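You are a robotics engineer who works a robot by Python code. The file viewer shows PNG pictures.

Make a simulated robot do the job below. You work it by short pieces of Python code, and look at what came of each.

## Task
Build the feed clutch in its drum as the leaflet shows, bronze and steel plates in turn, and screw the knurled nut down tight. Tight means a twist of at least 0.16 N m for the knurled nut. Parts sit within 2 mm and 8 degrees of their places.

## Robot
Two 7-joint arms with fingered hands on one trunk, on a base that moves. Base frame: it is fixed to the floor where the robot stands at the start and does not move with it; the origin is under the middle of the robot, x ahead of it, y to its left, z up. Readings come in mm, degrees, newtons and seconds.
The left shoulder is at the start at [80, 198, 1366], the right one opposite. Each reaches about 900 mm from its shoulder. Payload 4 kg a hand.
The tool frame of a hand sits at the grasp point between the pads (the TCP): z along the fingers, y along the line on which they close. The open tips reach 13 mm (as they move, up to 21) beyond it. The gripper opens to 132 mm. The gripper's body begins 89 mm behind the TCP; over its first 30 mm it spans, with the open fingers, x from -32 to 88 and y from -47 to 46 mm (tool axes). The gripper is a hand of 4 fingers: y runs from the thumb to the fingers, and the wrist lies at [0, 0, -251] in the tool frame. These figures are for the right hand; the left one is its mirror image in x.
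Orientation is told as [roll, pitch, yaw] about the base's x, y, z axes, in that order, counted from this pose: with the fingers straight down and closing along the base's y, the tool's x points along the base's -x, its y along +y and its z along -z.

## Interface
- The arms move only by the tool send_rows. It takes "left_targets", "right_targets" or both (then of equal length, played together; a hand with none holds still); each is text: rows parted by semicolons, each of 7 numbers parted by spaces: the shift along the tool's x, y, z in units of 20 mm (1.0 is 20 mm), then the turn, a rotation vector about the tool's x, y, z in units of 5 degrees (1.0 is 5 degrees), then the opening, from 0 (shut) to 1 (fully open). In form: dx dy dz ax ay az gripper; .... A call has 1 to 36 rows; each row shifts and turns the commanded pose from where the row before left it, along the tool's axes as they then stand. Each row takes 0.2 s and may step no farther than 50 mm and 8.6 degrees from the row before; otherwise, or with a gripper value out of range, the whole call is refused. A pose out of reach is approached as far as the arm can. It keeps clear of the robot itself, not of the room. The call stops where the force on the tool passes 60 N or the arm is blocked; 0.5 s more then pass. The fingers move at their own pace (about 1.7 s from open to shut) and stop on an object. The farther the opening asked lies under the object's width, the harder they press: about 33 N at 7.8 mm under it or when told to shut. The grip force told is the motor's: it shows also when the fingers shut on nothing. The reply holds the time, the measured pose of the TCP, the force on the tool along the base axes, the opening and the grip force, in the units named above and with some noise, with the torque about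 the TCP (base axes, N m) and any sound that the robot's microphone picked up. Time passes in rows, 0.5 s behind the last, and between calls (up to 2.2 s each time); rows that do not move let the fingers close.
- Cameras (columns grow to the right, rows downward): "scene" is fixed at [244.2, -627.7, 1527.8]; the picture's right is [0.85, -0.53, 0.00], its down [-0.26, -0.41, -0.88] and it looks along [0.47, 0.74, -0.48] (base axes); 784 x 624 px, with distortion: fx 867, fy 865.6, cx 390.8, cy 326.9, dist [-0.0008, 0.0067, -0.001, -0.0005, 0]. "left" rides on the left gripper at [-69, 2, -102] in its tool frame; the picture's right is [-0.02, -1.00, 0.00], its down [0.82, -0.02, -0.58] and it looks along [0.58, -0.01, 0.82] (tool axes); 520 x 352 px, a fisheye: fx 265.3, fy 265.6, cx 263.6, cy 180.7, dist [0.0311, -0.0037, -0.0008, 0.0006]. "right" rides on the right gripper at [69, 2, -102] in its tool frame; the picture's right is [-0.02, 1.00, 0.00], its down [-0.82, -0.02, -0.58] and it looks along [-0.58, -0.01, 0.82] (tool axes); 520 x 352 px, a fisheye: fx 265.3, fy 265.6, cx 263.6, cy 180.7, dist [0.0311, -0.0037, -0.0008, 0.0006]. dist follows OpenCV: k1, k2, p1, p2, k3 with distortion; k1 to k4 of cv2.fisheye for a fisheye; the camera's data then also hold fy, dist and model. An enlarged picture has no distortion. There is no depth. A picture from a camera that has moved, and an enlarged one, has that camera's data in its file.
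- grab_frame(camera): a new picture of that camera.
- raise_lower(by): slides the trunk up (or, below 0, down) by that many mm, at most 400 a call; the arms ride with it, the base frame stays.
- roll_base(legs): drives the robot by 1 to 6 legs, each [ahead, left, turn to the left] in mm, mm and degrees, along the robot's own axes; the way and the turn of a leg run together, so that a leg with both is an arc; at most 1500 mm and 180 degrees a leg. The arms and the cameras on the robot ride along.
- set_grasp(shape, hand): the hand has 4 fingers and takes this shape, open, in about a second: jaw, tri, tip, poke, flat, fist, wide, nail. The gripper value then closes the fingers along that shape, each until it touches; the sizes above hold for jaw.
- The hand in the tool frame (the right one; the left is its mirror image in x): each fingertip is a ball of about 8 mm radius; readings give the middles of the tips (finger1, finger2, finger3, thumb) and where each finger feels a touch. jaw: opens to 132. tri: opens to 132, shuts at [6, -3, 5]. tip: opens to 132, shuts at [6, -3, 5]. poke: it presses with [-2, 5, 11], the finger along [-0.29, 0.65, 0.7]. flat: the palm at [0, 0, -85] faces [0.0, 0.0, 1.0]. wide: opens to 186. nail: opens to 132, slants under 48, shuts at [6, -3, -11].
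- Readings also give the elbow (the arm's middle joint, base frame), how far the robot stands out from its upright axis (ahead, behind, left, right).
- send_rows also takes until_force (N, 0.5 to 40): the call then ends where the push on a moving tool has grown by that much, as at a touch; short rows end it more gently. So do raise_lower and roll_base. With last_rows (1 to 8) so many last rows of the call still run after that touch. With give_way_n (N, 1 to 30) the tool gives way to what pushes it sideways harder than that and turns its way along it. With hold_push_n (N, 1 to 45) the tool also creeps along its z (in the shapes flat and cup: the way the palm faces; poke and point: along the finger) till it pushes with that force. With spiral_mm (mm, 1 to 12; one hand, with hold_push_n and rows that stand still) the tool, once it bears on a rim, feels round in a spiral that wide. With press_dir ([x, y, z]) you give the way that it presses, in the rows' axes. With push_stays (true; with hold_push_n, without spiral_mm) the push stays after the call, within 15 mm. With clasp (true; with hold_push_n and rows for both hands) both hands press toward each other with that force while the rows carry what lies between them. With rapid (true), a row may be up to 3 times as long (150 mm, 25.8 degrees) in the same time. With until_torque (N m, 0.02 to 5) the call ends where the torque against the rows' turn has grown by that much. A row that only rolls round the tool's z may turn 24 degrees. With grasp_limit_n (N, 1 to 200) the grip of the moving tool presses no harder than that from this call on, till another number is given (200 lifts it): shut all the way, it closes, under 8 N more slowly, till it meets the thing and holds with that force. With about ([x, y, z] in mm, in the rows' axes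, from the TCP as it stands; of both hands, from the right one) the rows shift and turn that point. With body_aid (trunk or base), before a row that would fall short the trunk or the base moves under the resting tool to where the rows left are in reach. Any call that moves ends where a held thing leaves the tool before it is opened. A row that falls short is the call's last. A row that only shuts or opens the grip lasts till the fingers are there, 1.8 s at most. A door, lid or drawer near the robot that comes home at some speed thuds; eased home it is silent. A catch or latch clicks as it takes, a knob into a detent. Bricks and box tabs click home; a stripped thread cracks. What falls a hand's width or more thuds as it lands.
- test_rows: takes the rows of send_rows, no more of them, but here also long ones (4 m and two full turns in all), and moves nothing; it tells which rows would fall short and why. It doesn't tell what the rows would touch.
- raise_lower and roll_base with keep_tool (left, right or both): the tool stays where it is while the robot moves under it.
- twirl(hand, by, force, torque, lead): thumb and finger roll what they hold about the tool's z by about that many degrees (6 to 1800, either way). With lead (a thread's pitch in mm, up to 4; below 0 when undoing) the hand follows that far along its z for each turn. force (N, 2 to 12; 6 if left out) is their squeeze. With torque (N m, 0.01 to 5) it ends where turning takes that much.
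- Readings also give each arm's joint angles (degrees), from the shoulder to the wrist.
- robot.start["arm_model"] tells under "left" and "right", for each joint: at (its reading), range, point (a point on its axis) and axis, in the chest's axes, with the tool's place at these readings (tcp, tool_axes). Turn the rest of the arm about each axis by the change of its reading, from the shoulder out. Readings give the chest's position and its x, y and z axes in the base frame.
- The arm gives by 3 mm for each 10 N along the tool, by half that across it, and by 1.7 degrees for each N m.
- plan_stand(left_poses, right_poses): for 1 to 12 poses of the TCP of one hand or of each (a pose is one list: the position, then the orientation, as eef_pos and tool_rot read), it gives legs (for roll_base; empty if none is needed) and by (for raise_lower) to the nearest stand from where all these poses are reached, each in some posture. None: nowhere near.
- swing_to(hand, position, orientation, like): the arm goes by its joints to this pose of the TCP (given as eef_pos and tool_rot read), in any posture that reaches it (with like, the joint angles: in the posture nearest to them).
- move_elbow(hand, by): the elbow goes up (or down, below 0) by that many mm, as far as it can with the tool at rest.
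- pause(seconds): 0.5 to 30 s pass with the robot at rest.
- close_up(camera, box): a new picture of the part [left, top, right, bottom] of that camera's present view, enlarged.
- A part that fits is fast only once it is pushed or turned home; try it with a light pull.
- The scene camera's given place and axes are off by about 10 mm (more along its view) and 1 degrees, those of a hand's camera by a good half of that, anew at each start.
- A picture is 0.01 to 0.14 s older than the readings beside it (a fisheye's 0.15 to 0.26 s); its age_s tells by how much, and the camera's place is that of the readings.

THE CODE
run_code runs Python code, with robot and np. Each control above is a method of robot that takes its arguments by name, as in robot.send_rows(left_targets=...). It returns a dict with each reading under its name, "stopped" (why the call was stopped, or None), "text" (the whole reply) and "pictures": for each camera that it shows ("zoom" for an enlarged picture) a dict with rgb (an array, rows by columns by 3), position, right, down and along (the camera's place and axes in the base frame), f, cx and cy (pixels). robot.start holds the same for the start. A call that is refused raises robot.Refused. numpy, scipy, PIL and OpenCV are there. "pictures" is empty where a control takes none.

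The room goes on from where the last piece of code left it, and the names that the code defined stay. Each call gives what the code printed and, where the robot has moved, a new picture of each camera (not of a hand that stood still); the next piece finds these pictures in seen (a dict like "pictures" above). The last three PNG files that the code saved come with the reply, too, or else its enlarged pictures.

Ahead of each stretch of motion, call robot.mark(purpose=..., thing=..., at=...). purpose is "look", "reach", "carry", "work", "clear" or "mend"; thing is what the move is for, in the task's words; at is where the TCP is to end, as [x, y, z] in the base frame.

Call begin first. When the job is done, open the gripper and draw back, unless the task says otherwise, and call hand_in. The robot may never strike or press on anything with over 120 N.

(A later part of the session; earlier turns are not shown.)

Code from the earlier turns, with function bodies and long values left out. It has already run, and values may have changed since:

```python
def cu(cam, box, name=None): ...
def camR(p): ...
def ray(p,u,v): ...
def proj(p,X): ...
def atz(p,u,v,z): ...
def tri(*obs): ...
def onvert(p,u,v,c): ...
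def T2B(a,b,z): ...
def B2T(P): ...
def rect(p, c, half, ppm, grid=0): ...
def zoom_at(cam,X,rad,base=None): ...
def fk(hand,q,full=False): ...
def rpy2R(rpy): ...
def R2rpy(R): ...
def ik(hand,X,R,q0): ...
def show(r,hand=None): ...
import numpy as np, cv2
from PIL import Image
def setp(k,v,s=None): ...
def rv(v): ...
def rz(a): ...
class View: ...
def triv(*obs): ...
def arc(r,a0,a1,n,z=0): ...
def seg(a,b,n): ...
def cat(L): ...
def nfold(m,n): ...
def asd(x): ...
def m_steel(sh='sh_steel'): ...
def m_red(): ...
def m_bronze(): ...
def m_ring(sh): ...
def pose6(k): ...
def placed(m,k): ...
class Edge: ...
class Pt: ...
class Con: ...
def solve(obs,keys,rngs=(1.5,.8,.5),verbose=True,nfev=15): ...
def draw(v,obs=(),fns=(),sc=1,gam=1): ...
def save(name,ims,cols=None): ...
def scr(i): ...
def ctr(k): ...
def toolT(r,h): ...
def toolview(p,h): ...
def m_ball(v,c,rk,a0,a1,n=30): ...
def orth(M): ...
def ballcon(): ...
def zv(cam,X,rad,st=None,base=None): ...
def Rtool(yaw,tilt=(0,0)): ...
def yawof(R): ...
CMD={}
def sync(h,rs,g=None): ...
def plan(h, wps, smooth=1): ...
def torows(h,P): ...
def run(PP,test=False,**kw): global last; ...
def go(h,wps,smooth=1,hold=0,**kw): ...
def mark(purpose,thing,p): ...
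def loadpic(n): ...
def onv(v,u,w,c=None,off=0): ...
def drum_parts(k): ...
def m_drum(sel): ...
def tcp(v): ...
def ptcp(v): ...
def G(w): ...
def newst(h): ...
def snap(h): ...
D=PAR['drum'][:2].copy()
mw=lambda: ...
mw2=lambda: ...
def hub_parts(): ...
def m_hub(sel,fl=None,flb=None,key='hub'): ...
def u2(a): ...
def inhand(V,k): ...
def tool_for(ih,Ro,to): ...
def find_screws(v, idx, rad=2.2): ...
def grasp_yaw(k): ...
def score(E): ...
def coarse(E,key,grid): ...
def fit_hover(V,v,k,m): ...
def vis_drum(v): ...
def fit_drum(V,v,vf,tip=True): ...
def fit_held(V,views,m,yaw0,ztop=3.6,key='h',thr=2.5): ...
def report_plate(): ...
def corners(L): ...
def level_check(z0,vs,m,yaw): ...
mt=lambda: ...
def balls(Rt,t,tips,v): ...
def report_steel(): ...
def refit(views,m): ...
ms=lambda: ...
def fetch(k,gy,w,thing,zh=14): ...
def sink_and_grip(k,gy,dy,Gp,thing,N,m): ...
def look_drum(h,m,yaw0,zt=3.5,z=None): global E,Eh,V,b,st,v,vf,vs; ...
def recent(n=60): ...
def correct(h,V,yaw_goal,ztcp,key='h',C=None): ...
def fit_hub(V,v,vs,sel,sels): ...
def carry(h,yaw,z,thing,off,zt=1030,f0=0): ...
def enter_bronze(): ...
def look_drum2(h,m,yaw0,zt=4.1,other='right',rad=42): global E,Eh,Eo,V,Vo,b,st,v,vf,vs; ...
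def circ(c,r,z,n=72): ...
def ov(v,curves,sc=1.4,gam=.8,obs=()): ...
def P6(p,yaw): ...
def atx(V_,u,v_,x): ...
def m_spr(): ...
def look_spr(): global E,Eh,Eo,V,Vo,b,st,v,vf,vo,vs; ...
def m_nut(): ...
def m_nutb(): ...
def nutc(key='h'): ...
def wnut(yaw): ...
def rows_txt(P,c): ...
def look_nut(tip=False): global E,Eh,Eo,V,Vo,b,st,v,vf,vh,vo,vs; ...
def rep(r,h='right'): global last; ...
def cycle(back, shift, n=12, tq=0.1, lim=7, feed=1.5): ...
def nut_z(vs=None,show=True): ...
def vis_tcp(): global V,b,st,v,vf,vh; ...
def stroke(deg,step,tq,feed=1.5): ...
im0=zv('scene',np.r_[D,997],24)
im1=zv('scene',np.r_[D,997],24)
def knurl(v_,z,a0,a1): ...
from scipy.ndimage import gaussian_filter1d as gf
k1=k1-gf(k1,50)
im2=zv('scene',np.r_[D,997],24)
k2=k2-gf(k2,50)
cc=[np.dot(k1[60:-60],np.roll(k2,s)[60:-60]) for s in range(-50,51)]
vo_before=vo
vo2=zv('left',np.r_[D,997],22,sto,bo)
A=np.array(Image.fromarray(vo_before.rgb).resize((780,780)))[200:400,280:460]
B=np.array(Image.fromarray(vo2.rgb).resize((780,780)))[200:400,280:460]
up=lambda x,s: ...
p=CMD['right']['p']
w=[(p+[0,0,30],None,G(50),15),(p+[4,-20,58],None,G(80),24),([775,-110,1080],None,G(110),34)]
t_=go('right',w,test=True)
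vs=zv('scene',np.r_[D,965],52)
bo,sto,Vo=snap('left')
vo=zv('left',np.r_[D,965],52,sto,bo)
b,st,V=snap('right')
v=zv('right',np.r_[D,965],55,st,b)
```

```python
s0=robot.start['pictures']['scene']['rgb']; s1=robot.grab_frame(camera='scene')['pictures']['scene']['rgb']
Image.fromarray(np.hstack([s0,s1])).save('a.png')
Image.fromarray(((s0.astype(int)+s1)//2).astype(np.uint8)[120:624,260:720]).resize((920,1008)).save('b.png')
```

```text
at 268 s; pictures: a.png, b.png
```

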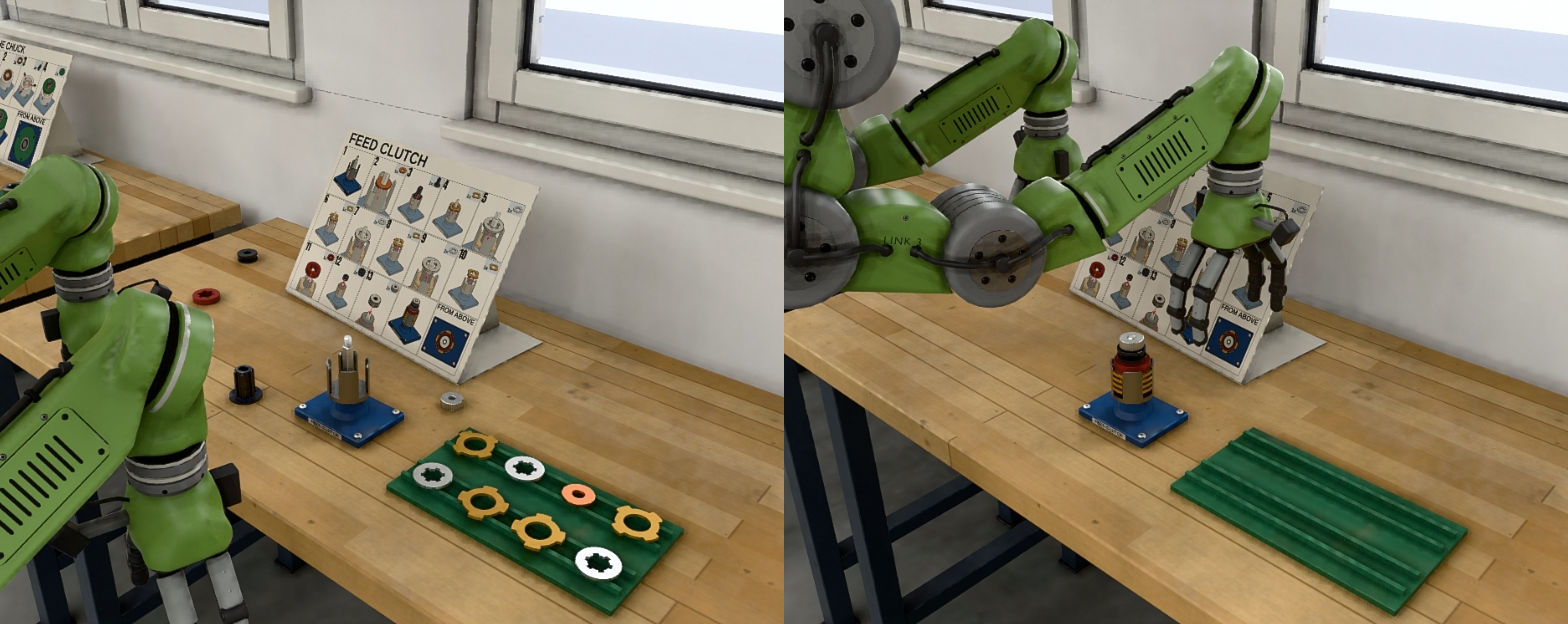

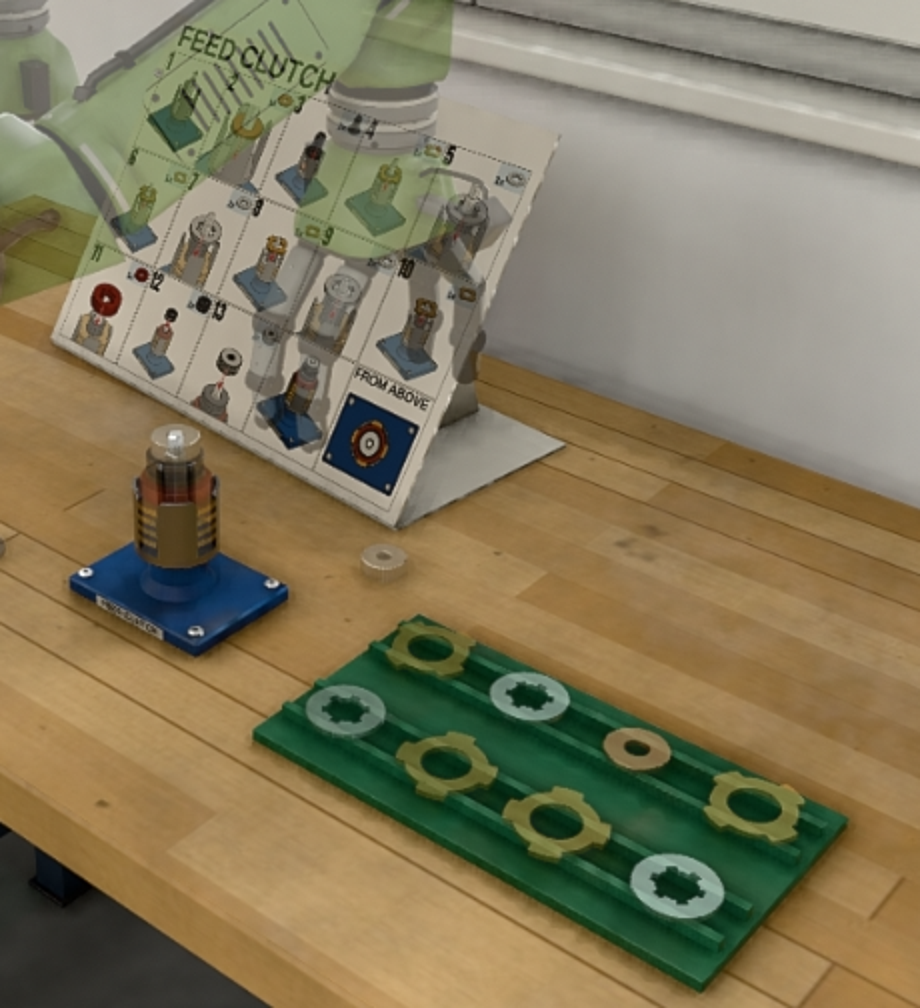

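Request:
hand_in()

```text
Handed in.
```

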